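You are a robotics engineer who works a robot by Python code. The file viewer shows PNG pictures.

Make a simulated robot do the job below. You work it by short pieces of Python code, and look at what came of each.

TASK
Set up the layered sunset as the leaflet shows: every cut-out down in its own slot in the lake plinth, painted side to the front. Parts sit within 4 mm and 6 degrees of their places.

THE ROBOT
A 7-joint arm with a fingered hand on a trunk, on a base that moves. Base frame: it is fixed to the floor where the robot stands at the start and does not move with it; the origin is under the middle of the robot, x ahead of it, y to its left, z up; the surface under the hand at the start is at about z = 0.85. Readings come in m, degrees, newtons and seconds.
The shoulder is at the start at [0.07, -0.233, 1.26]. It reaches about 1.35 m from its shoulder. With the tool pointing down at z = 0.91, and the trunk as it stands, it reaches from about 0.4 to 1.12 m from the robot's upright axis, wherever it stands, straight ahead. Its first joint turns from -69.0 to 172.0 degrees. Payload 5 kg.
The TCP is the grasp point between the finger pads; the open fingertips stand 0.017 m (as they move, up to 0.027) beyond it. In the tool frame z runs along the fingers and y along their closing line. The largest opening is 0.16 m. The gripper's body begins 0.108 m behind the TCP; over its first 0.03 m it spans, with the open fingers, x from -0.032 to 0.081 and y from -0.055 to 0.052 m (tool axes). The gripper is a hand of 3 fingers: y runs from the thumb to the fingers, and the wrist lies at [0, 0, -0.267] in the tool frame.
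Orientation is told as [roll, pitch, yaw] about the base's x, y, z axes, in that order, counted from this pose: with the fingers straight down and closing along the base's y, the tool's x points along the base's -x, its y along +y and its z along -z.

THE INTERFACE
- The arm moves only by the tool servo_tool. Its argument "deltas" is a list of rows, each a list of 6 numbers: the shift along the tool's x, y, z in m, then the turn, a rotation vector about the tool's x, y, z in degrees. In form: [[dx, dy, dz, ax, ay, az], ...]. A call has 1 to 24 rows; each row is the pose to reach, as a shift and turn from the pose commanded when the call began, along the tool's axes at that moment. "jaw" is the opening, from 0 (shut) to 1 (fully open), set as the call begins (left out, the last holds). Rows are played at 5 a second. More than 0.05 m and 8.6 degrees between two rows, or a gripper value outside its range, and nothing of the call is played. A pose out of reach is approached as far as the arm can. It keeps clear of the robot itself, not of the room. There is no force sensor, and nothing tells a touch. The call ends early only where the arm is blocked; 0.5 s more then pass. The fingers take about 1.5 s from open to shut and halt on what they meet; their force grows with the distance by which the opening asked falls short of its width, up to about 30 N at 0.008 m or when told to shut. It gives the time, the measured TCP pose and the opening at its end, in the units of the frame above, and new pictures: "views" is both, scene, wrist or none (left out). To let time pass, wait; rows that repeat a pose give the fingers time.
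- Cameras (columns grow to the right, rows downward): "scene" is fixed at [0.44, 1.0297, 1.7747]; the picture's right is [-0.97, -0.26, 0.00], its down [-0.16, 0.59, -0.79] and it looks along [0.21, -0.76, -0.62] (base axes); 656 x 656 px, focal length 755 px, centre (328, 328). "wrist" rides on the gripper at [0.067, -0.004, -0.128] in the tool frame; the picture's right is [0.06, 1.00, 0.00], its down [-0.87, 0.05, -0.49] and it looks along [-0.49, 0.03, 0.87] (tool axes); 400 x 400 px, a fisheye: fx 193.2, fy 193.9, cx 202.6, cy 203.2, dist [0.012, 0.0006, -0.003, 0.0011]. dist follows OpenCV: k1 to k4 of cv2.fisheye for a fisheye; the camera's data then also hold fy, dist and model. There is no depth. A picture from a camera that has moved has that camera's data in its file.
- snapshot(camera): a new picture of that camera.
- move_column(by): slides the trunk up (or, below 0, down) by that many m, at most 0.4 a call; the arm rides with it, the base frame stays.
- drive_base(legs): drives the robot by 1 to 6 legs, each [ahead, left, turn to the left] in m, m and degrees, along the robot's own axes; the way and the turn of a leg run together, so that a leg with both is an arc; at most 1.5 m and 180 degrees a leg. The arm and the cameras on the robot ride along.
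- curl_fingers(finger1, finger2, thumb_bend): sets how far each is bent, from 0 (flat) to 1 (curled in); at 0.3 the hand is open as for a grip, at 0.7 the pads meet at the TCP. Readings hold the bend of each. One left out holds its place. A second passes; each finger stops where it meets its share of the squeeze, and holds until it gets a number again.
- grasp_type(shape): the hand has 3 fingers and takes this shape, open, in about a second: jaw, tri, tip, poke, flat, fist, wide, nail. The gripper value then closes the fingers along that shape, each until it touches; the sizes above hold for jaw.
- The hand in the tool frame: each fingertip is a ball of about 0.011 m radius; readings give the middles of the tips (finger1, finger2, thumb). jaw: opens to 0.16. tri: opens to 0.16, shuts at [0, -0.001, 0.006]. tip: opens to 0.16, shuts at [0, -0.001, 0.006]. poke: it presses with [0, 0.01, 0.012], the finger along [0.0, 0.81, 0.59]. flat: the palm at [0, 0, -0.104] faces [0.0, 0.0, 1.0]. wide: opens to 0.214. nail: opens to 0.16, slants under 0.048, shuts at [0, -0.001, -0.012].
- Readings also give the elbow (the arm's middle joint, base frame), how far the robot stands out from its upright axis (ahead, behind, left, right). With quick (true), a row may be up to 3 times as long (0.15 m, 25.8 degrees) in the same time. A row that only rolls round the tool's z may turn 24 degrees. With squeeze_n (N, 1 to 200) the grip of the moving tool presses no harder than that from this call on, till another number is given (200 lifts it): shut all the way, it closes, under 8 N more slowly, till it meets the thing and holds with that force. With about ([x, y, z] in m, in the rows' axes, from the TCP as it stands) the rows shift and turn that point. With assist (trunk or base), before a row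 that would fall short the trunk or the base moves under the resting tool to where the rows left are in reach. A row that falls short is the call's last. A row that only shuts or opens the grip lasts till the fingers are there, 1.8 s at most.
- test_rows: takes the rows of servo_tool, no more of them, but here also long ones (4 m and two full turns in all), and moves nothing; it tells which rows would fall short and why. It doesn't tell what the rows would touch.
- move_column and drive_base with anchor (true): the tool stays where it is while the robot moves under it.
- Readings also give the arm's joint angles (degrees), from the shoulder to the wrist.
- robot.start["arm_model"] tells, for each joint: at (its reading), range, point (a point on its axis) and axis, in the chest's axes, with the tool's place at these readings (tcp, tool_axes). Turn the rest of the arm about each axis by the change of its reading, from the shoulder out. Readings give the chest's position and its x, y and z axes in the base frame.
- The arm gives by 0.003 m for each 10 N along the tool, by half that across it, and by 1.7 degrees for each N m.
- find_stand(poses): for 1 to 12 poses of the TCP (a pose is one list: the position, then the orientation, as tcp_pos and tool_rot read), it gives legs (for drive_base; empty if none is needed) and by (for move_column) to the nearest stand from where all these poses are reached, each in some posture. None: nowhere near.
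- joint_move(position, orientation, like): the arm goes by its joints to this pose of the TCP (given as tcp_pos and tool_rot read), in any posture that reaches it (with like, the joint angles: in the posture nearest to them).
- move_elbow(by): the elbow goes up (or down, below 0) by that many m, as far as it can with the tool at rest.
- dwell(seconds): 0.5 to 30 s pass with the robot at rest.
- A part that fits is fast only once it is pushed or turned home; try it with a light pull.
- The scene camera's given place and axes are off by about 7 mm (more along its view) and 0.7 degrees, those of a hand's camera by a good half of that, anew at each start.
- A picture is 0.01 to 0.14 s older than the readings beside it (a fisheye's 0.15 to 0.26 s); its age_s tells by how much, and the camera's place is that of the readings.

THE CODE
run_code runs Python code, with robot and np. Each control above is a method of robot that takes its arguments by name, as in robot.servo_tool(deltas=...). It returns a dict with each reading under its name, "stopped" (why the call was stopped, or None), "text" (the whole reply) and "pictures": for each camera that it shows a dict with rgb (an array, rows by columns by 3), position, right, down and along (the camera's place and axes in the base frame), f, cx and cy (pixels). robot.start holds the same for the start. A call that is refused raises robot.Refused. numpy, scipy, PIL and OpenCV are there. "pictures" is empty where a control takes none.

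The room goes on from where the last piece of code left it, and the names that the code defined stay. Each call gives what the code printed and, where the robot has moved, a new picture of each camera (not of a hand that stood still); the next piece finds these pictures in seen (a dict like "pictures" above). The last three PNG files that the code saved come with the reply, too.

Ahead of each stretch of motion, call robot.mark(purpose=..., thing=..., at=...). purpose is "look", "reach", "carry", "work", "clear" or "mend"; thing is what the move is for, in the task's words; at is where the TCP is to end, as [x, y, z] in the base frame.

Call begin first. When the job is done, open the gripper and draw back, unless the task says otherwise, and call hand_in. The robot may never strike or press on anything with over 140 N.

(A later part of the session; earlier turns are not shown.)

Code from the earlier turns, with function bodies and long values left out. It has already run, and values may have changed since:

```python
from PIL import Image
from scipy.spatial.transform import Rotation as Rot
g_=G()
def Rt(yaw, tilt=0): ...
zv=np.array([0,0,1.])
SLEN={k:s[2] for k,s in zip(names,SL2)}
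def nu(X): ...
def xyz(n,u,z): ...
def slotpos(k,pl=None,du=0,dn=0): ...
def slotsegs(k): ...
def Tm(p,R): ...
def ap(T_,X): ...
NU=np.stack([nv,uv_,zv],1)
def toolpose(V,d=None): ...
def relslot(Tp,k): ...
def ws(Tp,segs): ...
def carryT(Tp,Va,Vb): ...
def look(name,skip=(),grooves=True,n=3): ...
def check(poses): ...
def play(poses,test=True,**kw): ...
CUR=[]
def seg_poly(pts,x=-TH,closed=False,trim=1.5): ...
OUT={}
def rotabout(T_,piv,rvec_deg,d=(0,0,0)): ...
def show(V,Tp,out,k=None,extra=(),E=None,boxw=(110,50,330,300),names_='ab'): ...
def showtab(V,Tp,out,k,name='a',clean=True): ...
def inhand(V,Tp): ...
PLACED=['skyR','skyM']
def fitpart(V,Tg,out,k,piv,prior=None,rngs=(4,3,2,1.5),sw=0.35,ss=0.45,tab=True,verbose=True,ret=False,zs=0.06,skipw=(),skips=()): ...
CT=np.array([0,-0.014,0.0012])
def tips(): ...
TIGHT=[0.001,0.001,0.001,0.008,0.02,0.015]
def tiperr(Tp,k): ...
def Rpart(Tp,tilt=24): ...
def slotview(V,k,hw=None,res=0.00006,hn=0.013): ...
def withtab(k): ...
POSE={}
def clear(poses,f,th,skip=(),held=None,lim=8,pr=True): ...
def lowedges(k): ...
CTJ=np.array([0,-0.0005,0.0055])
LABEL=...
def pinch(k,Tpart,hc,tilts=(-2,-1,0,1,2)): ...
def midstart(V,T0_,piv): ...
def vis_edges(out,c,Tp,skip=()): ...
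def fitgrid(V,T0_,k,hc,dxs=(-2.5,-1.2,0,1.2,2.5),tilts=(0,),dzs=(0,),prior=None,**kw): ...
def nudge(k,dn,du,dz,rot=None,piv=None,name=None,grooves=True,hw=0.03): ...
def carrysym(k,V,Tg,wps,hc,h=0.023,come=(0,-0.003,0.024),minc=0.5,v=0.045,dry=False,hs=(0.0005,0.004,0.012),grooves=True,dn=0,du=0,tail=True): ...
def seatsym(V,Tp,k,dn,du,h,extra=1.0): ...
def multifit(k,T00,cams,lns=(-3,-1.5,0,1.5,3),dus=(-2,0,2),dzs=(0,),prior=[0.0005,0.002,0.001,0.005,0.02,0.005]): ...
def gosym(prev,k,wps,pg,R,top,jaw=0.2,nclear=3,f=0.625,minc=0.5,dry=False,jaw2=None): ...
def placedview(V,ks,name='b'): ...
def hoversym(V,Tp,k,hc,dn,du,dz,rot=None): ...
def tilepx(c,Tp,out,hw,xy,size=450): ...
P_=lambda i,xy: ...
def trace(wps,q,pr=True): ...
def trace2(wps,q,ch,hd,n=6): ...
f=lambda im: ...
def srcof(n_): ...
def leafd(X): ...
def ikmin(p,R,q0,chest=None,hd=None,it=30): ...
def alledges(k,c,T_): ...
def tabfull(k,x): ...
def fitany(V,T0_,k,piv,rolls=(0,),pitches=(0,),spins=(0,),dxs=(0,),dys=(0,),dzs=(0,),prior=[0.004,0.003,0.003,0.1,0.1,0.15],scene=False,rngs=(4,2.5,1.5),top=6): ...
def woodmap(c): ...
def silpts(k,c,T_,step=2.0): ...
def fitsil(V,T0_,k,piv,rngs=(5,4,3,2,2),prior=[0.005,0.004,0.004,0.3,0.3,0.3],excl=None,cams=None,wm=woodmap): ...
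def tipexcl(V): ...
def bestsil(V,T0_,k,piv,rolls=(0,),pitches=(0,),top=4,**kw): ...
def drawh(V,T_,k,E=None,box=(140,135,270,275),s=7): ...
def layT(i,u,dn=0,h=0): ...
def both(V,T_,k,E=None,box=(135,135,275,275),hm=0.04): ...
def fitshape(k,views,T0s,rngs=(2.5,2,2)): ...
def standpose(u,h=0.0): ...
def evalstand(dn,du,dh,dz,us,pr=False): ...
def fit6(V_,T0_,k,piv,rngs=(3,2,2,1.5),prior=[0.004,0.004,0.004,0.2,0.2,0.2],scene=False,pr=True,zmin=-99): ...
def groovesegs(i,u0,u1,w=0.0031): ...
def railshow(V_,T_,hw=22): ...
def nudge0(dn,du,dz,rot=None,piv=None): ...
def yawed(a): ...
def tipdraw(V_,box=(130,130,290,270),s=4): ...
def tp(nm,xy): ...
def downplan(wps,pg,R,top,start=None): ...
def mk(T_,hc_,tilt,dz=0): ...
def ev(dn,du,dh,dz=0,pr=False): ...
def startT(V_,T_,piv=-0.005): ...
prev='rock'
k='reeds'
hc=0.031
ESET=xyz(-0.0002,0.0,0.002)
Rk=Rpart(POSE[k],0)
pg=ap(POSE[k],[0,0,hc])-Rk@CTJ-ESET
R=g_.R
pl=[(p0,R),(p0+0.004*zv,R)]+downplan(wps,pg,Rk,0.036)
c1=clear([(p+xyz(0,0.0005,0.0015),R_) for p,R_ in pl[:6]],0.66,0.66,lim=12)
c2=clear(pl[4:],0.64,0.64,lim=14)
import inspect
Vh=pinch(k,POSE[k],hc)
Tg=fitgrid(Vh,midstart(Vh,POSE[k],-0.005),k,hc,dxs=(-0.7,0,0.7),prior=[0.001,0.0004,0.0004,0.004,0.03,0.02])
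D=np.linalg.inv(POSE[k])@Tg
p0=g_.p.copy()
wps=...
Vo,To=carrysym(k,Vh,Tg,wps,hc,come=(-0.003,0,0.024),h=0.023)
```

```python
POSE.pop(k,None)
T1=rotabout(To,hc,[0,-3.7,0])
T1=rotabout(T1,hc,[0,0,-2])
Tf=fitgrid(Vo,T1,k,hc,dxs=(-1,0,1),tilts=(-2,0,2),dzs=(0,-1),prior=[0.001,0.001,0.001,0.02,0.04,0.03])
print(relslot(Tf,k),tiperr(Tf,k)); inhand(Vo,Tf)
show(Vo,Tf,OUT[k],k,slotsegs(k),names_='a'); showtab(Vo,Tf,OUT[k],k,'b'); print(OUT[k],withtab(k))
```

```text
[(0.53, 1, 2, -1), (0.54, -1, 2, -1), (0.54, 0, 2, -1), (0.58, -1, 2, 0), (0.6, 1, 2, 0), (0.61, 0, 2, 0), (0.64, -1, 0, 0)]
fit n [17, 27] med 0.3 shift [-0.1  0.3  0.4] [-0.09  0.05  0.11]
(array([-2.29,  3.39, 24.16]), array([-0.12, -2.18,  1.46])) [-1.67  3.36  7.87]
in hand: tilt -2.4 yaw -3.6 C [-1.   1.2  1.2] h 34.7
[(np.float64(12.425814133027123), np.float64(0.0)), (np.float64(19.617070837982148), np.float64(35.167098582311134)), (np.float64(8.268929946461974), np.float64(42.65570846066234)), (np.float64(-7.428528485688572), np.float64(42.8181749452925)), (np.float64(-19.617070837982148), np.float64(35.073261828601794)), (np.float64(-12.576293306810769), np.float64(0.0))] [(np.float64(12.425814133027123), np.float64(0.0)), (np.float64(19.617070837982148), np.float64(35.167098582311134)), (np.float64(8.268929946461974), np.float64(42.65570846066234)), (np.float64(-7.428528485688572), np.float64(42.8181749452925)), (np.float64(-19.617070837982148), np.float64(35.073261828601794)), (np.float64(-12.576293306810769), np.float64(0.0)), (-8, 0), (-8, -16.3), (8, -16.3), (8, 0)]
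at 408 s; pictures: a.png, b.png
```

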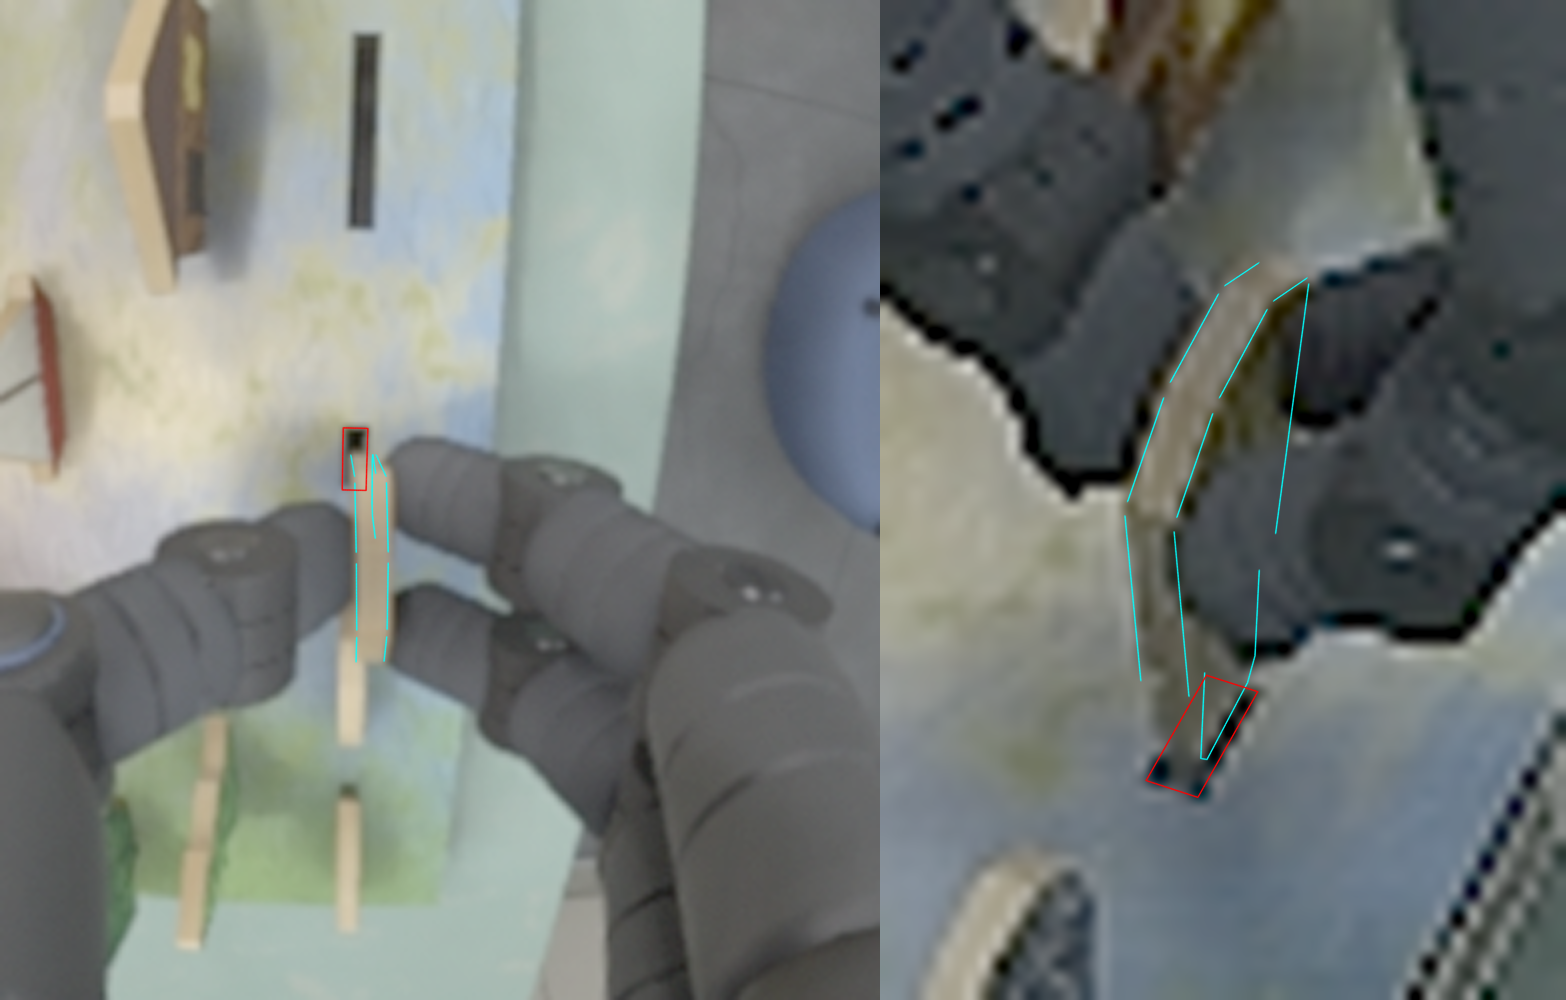

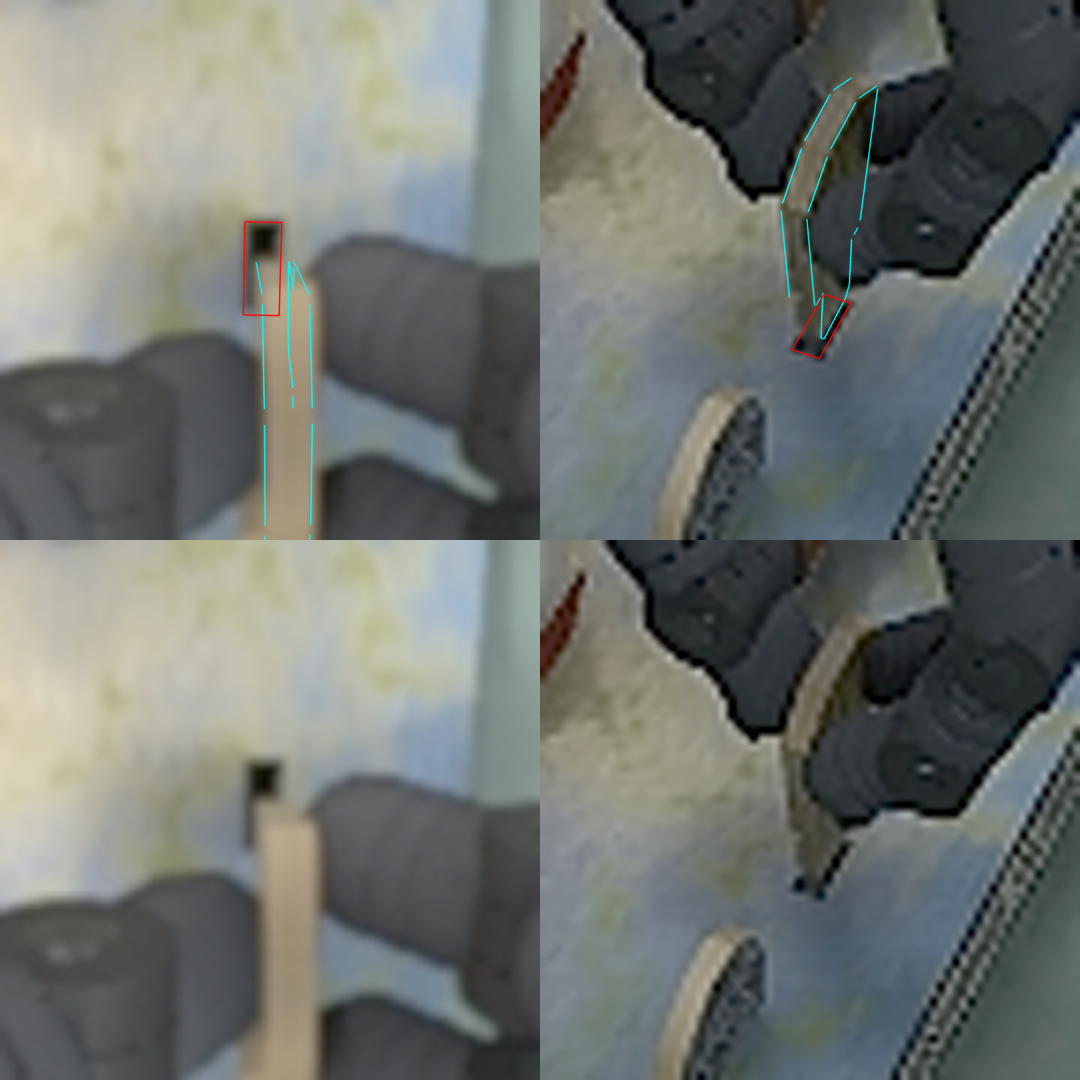

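```python
Vo2,To2=hoversym(Vo,Tf,k,hc,1.6,-3.1,-4.6,rot=(0,2.8,-0.7))
```

```text
t 409.3 tcp [0.6684, 0.2432, 0.9331] [2.8, 0.4, 79.8] err mm [1.  2.3 2.2] [-0.3   0.01  0.15] w 0.0008 q [-30.4, 127.7, 13.2, 106.4, -59.9, 26.6, -11.9]
  (frames: 12)
hover_reeds feat 3 slots 3 rms 0.70 | vs cmd: vis [0.5 1.5 0.7] [-0.26 -0.    0.15] read [0.7 2.4 2.2] sd [0.23 0.32 0.83]
bend [0.7, 0.69, 0.7] tips [[14.8, 10.7, 6.2], [-14.3, 11.3, 6.2], [0.2, -11.8, 5.4]]
prev (array([ 2.54, -0.68, 17.89]), array([-0.17,  0.43,  1.  ])) [ 2.42 -0.73  1.59]
fit n [19, 27] med 0.27 shift [ 0.1 -0.6  1.2] [-0.06 -0.02  0.11]
(array([ 2.63, -1.35, 19.13]), array([-0.23,  0.42,  1.12])) [ 2.52 -1.42  2.83]
at 409 s; pictures: scene, wrist, a.png, b.png
```

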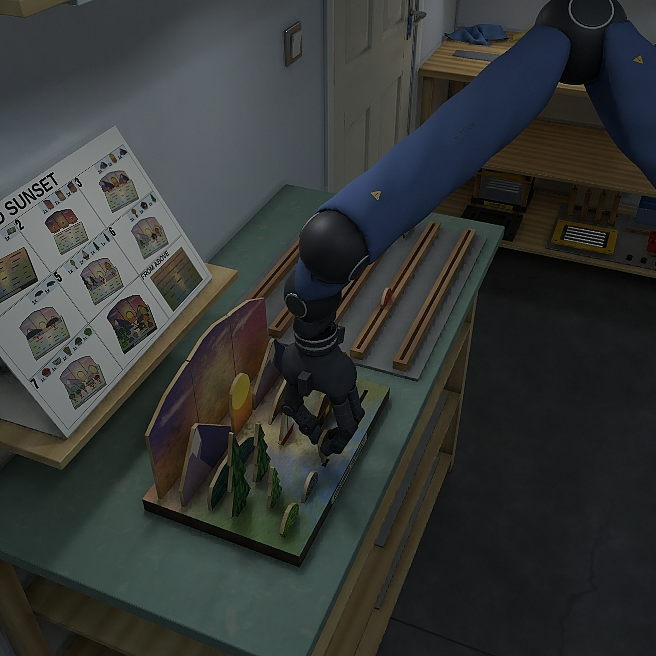

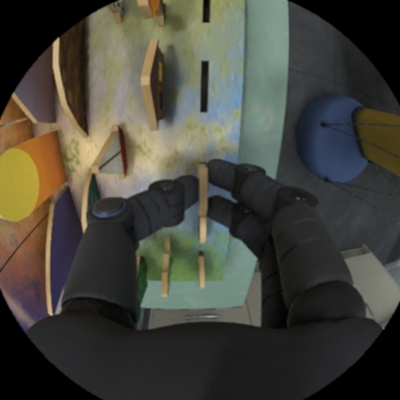

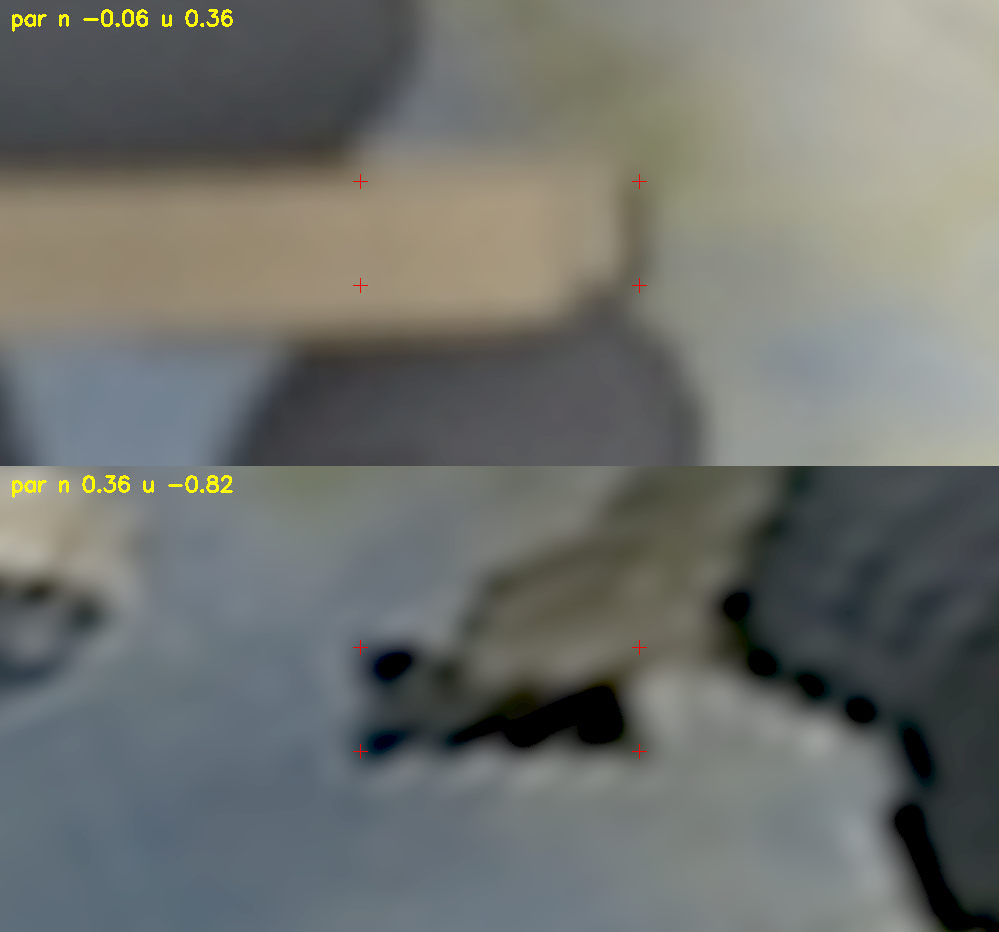

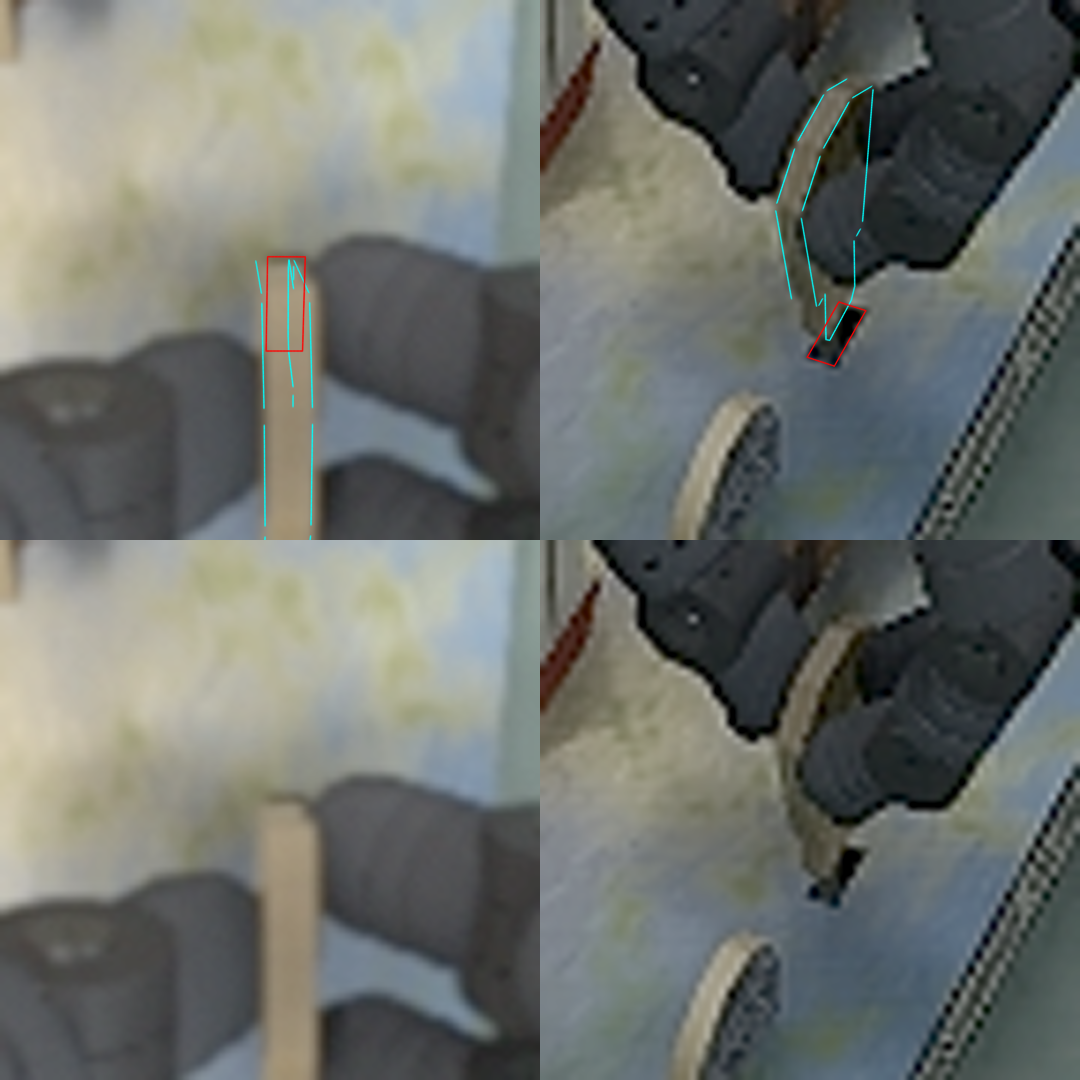

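```python
Vo3,To3=hoversym(Vo2,To2,k,hc,-2.3,1.2,-0.5,rot=(0,0,-0.6))
```

```text
t 409.8 tcp [0.6655, 0.244, 0.9323] [2.9, 0.4, 79.2] err mm [0.2 1.6 1.9] [-0.28  0.11  0.15] w 0.0008 q [-30.4, 127.6, 13.3, 106.7, -59.9, 26.5, -11.2]
  (frames: 12)
hover_reeds feat 3 slots 3 rms 0.78 | vs cmd: vis [2.3 0.  1.7] [-0.3   0.09  0.5 ] read [-0.   1.6  1.9] sd [0.28 0.3  0.79]
bend [0.7, 0.69, 0.7] tips [[14.8, 10.7, 6.2], [-14.3, 11.3, 6.2], [0.2, -11.8, 5.4]]
prev (array([ 2.11, -1.64, 19.61]), array([-0.27,  0.5 ,  0.86])) [ 1.97 -1.72  3.31]
fit n [20, 24] med 0.58 shift [-0.2 -0.7  0.4] [-0.09  0.75  0.08]
(array([ 1.55, -2.43, 20.02]), array([-0.37,  1.25,  0.94])) [ 1.2  -2.54  3.72]
at 410 s; pictures: scene, wrist, a.png, b.png
```

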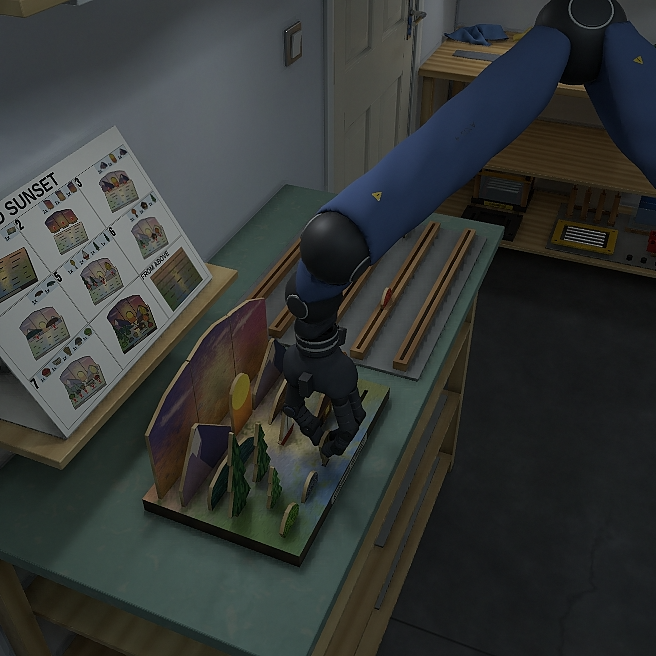

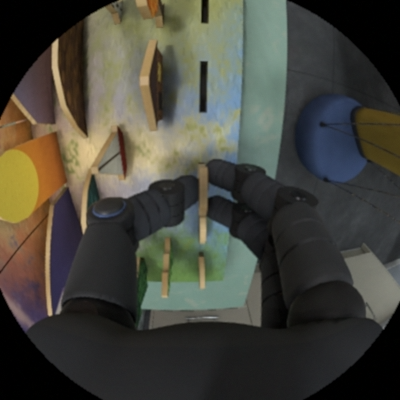

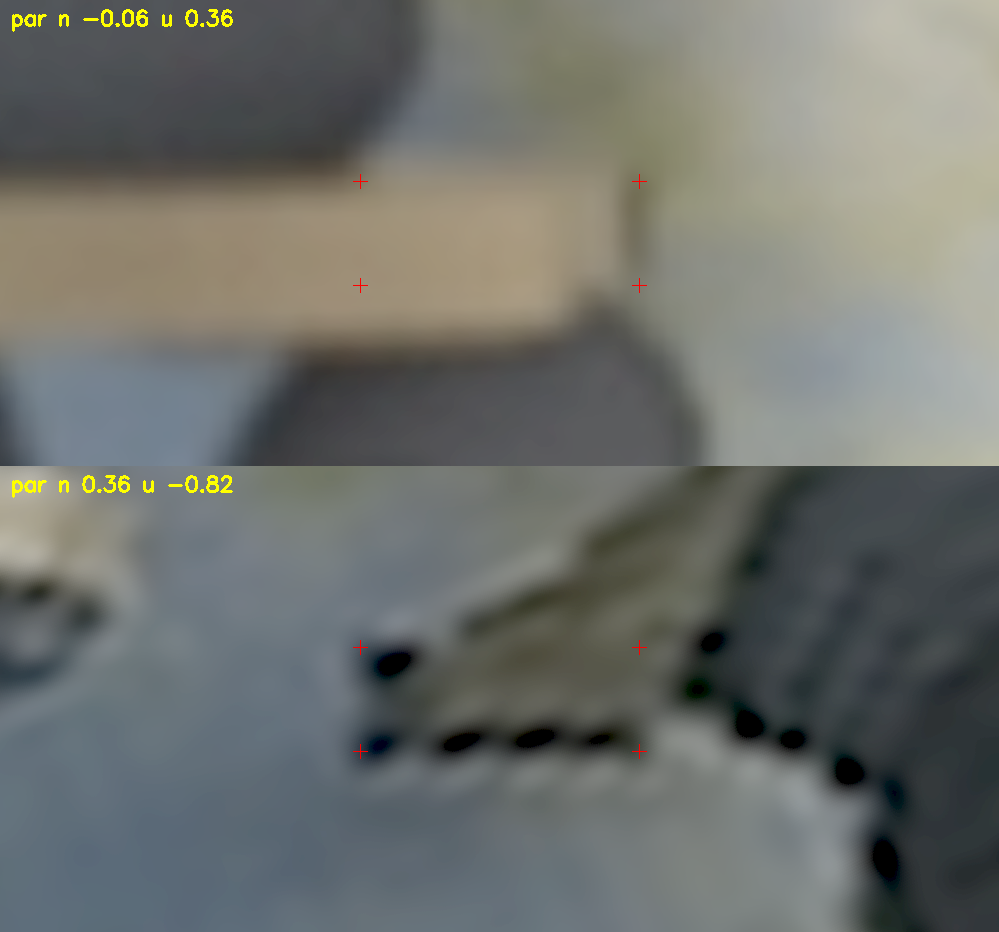

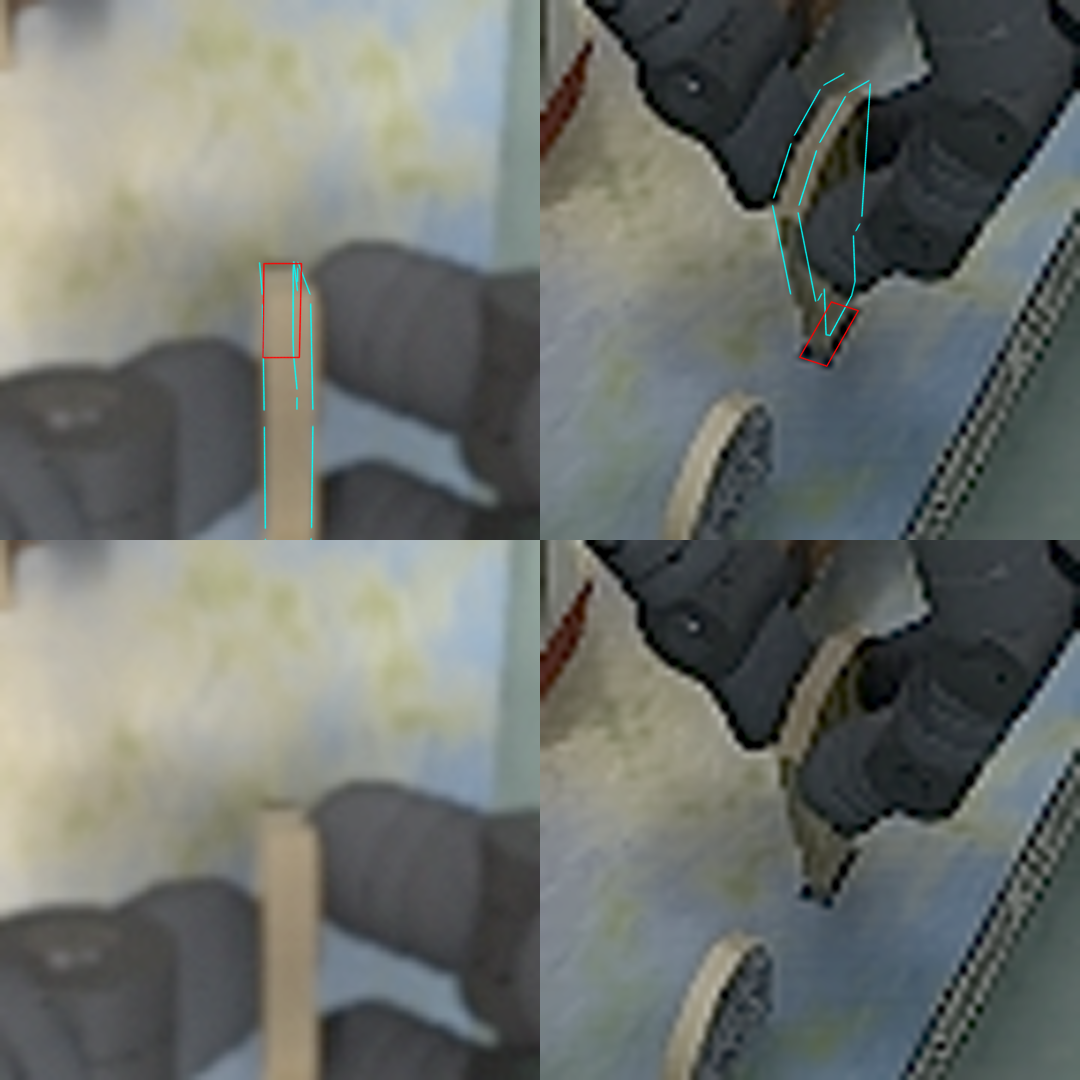

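```python
Vo4=look('hover_'+k,skip=PLACED+[k]); To4=carryT(To2,Vo2,Vo4); print(relslot(To4,k),tiperr(To4,k))
To4=fitpart(Vo4,To4,OUT[k],k,hc,prior=TIGHT,rngs=(1.5,1.5),zs=0.2); print(relslot(To4,k),tiperr(To4,k)); showtab(Vo4,To4,OUT[k],k,'b')
Image.fromarray(slotview(Vo4,k,hw=0.03,res=0.00006,hn=0.014)).save('a.png')
```

```text
(frames: 6)
hover_reeds feat 3 slots 3 rms 0.77 | vs cmd: vis [2.3 0.  1.7] [-0.3   0.09  0.5 ] read [-0.   1.6  1.9] sd [0.29 0.3  0.79]
(array([ 2.1 , -1.63, 19.62]), array([-0.27,  0.5 ,  0.87])) [ 1.96 -1.71  3.32]
fit n [20, 23] med 0.68 shift [-0.1 -0.5  0.8] [-0.06  0.8   0.38]
(array([ 1.6 , -2.15, 20.43]), array([-0.34,  1.3 ,  1.24])) [ 1.24 -2.25  4.13]
at 410 s; pictures: b.png, a.png
```

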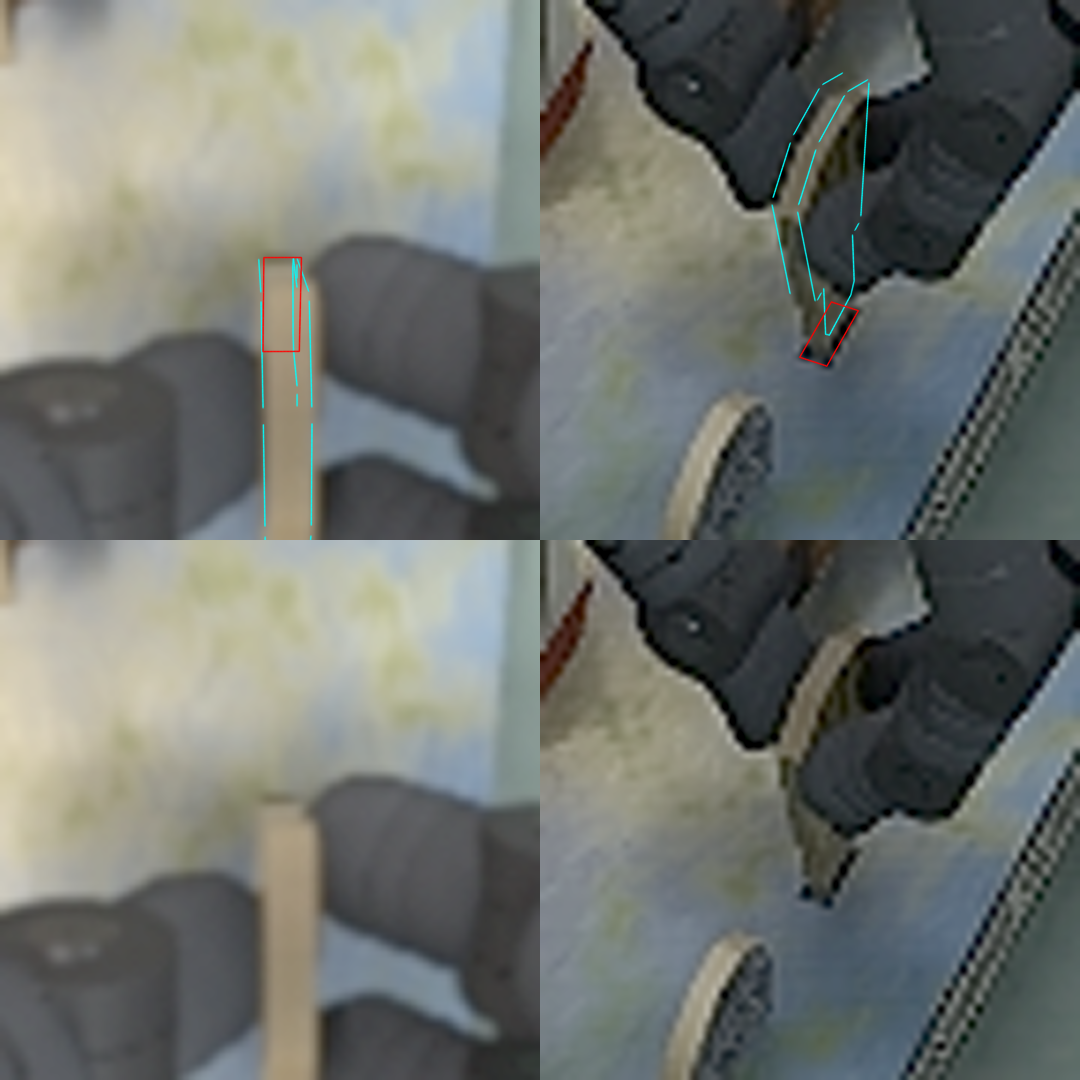

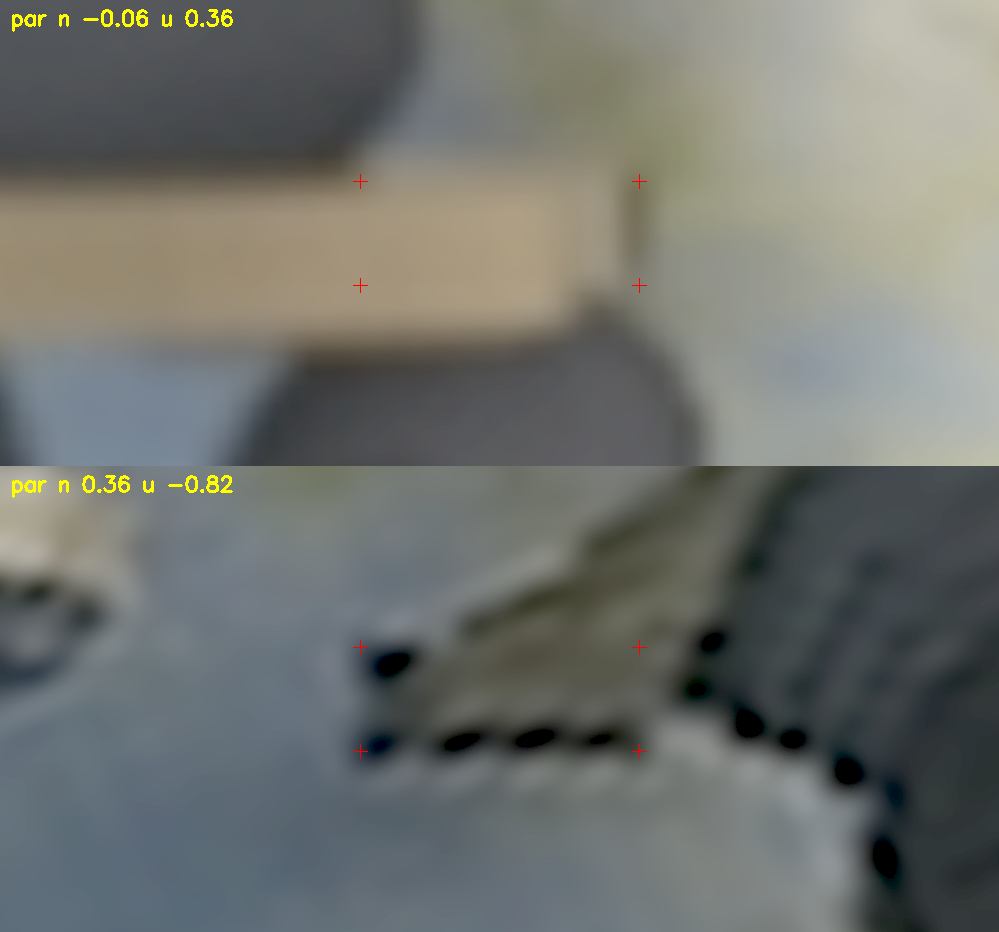

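```python
Vi,Ti=seatsym(Vo4,To4,k,0.1,0.9,18.6,extra=1.2)
```

```text
t 411.7 tcp [0.664, 0.245, 0.9119] [2.9, 0.2, 79.3] err mm [-1.5  1.7  1.3] [-0.08  0.07  0.25] w 0.0007 q [-32.1, 127.2, 13.4, 106.8, -58.7, 25.1, -10.7]
  (frames: 12)
in_reeds feat 2 slots 2 rms 0.29 | vs cmd: vis [0.5 0.2 1.2] [-0.18  0.03  0.34] read [-1.7  1.5  1.3] sd [0.22 0.23 0.87]
bend [0.7, 0.69, 0.7] tips [[14.8, 10.7, 6.2], [-14.3, 11.3, 6.2], [0.2, -11.8, 5.4]]
carried REL (array([-0.09, -1.03,  0.11]), array([-0.22,  1.25,  1.08]))
at 412 s; pictures: scene, wrist, a.png, b.png
```

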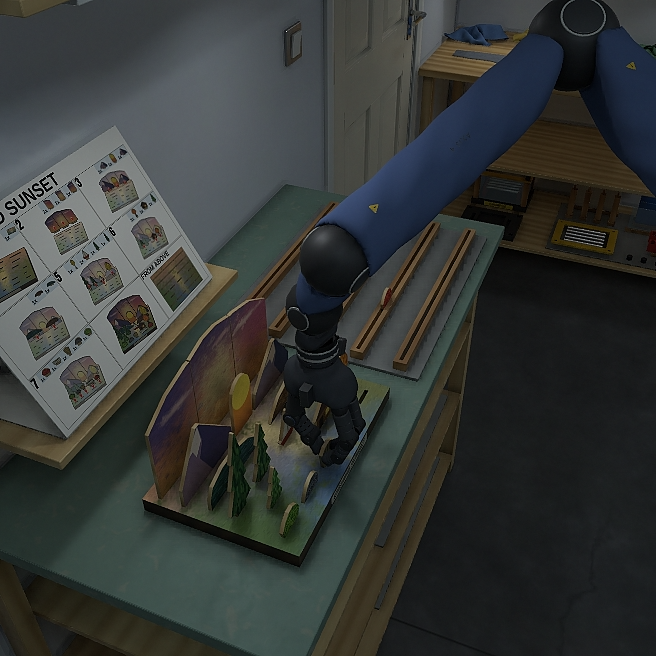

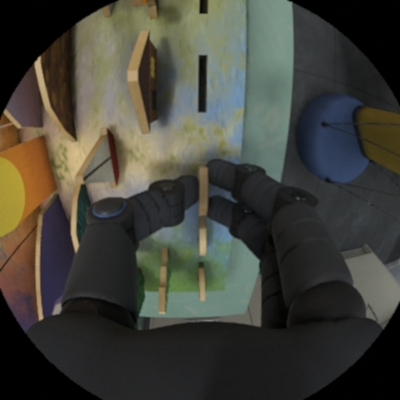

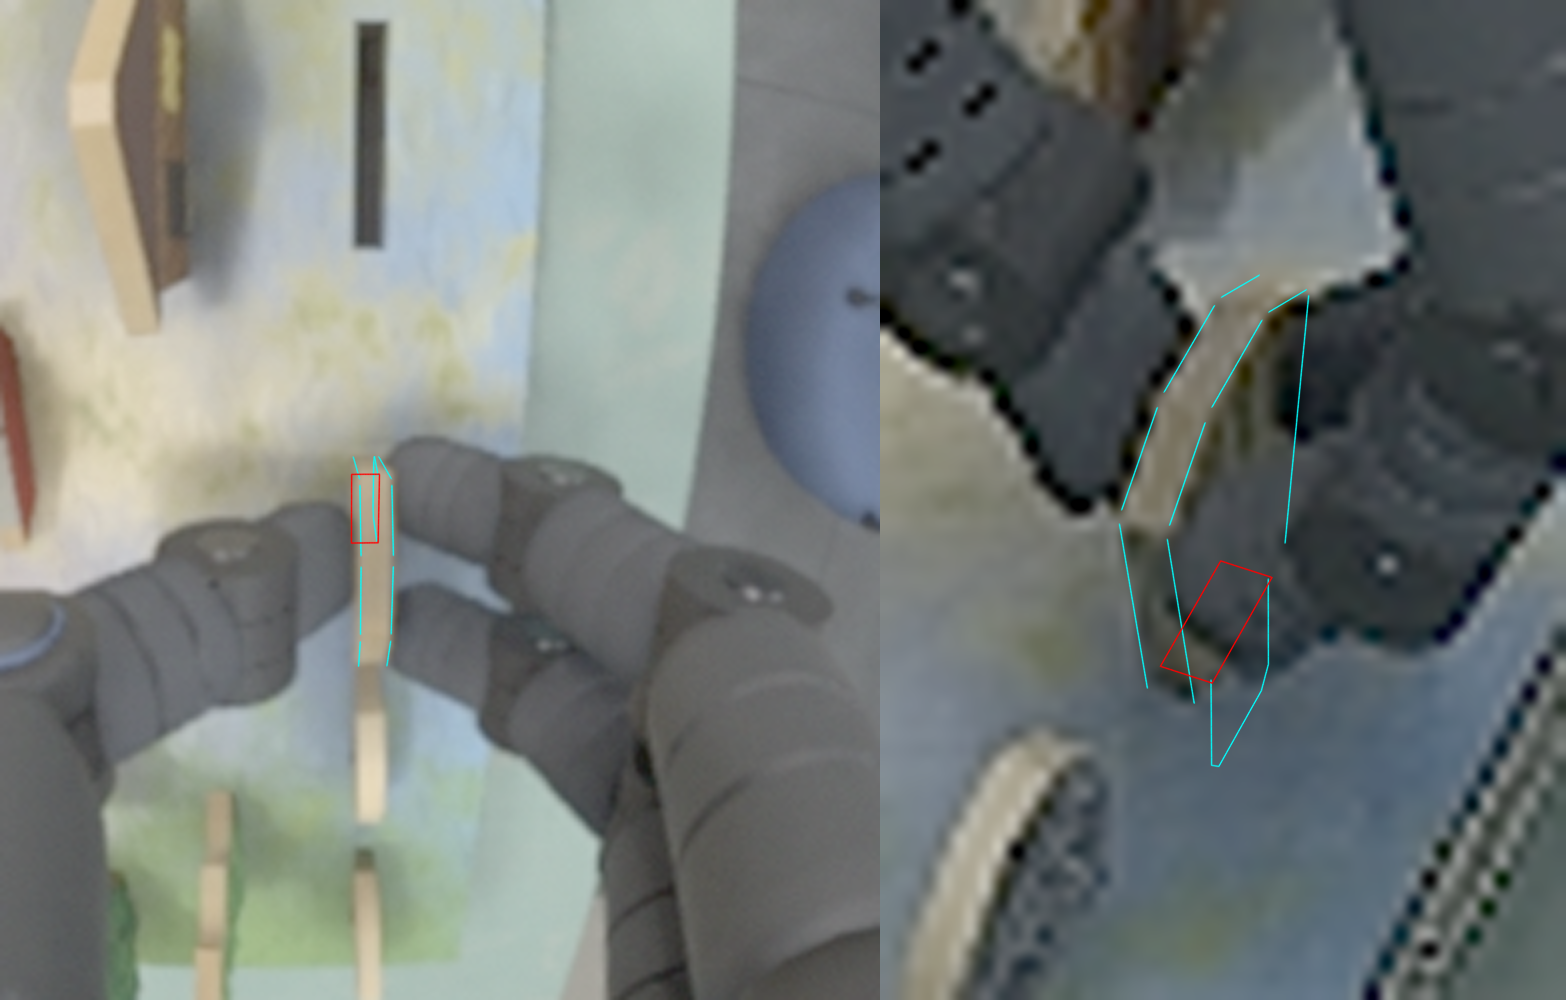

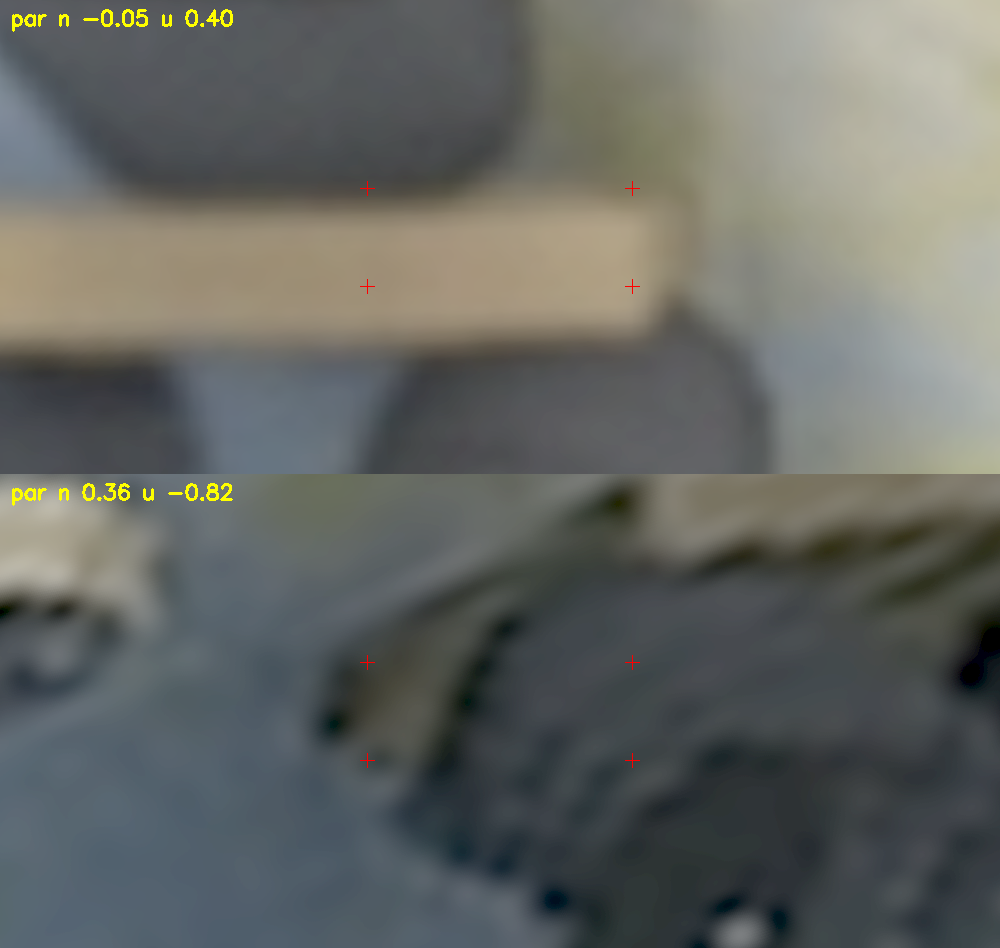

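```python
PLACED.append('reeds')
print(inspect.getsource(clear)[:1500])
print(CT,CTJ,OUT['fence'],withtab('fence'),SLEN['fence'],OUT['rbush'])
for b,t in CUR[-14:]: print(b,(np.array(t)*1e3).round(1).tolist())
print(nu(POSE['fence'][:3,3])*1e3, Rot.from_matrix(NU.T@POSE['fence'][:3,:3]).as_rotvec(degrees=True))
```

```text
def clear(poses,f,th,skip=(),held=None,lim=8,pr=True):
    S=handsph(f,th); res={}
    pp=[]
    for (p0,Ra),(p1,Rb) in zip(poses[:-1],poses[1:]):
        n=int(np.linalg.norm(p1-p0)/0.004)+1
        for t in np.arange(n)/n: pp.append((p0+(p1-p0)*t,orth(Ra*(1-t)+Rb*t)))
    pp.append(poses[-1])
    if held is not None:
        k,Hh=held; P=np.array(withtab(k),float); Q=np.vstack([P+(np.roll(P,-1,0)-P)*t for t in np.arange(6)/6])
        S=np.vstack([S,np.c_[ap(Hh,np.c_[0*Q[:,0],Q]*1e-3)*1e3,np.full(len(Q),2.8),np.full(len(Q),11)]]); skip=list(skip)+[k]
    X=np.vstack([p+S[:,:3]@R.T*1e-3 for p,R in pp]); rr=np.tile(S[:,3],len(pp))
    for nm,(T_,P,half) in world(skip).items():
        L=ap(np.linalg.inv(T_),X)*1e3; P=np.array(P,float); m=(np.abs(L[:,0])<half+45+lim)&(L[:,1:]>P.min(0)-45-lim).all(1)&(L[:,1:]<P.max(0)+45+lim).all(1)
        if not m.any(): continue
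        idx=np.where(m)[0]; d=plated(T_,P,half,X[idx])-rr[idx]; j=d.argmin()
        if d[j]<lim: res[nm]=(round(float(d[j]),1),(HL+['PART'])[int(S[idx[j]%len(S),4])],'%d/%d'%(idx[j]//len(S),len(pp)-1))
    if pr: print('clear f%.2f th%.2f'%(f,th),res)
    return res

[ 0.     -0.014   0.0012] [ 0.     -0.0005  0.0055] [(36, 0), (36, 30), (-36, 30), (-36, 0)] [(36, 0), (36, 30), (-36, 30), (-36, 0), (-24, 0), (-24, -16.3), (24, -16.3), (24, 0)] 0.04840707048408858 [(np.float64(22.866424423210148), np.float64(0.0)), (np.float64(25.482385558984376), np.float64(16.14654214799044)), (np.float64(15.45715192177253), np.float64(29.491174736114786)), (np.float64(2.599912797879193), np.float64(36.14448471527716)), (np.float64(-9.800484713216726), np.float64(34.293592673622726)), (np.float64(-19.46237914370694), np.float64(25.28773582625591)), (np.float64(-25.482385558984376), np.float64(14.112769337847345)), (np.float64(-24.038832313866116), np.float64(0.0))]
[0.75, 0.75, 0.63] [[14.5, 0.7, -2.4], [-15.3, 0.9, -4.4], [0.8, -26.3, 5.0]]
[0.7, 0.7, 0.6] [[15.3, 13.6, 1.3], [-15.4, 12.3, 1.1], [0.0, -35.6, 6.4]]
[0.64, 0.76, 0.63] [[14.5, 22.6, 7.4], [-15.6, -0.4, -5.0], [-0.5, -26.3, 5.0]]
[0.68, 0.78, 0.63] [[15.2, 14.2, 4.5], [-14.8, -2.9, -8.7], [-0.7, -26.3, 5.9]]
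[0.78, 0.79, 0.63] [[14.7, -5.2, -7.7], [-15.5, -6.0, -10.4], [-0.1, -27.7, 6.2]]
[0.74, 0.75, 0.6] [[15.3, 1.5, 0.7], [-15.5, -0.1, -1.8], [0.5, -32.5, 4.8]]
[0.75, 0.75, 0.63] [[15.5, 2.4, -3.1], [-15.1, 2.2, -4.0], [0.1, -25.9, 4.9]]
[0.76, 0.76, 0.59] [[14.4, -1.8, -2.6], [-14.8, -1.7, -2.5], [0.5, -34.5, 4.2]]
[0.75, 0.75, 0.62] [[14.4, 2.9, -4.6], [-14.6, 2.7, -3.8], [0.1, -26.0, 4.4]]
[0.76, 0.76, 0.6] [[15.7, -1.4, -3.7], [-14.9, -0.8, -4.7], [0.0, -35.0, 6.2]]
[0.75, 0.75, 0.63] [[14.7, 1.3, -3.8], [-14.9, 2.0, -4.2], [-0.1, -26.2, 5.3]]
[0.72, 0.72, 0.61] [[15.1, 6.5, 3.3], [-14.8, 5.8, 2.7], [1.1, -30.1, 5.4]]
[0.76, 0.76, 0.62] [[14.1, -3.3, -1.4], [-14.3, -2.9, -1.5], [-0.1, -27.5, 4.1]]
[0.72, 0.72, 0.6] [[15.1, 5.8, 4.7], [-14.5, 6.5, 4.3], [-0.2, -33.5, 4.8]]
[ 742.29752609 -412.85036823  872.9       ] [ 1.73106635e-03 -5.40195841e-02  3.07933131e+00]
at 412 s; pictures: none, as the robot has not moved
```

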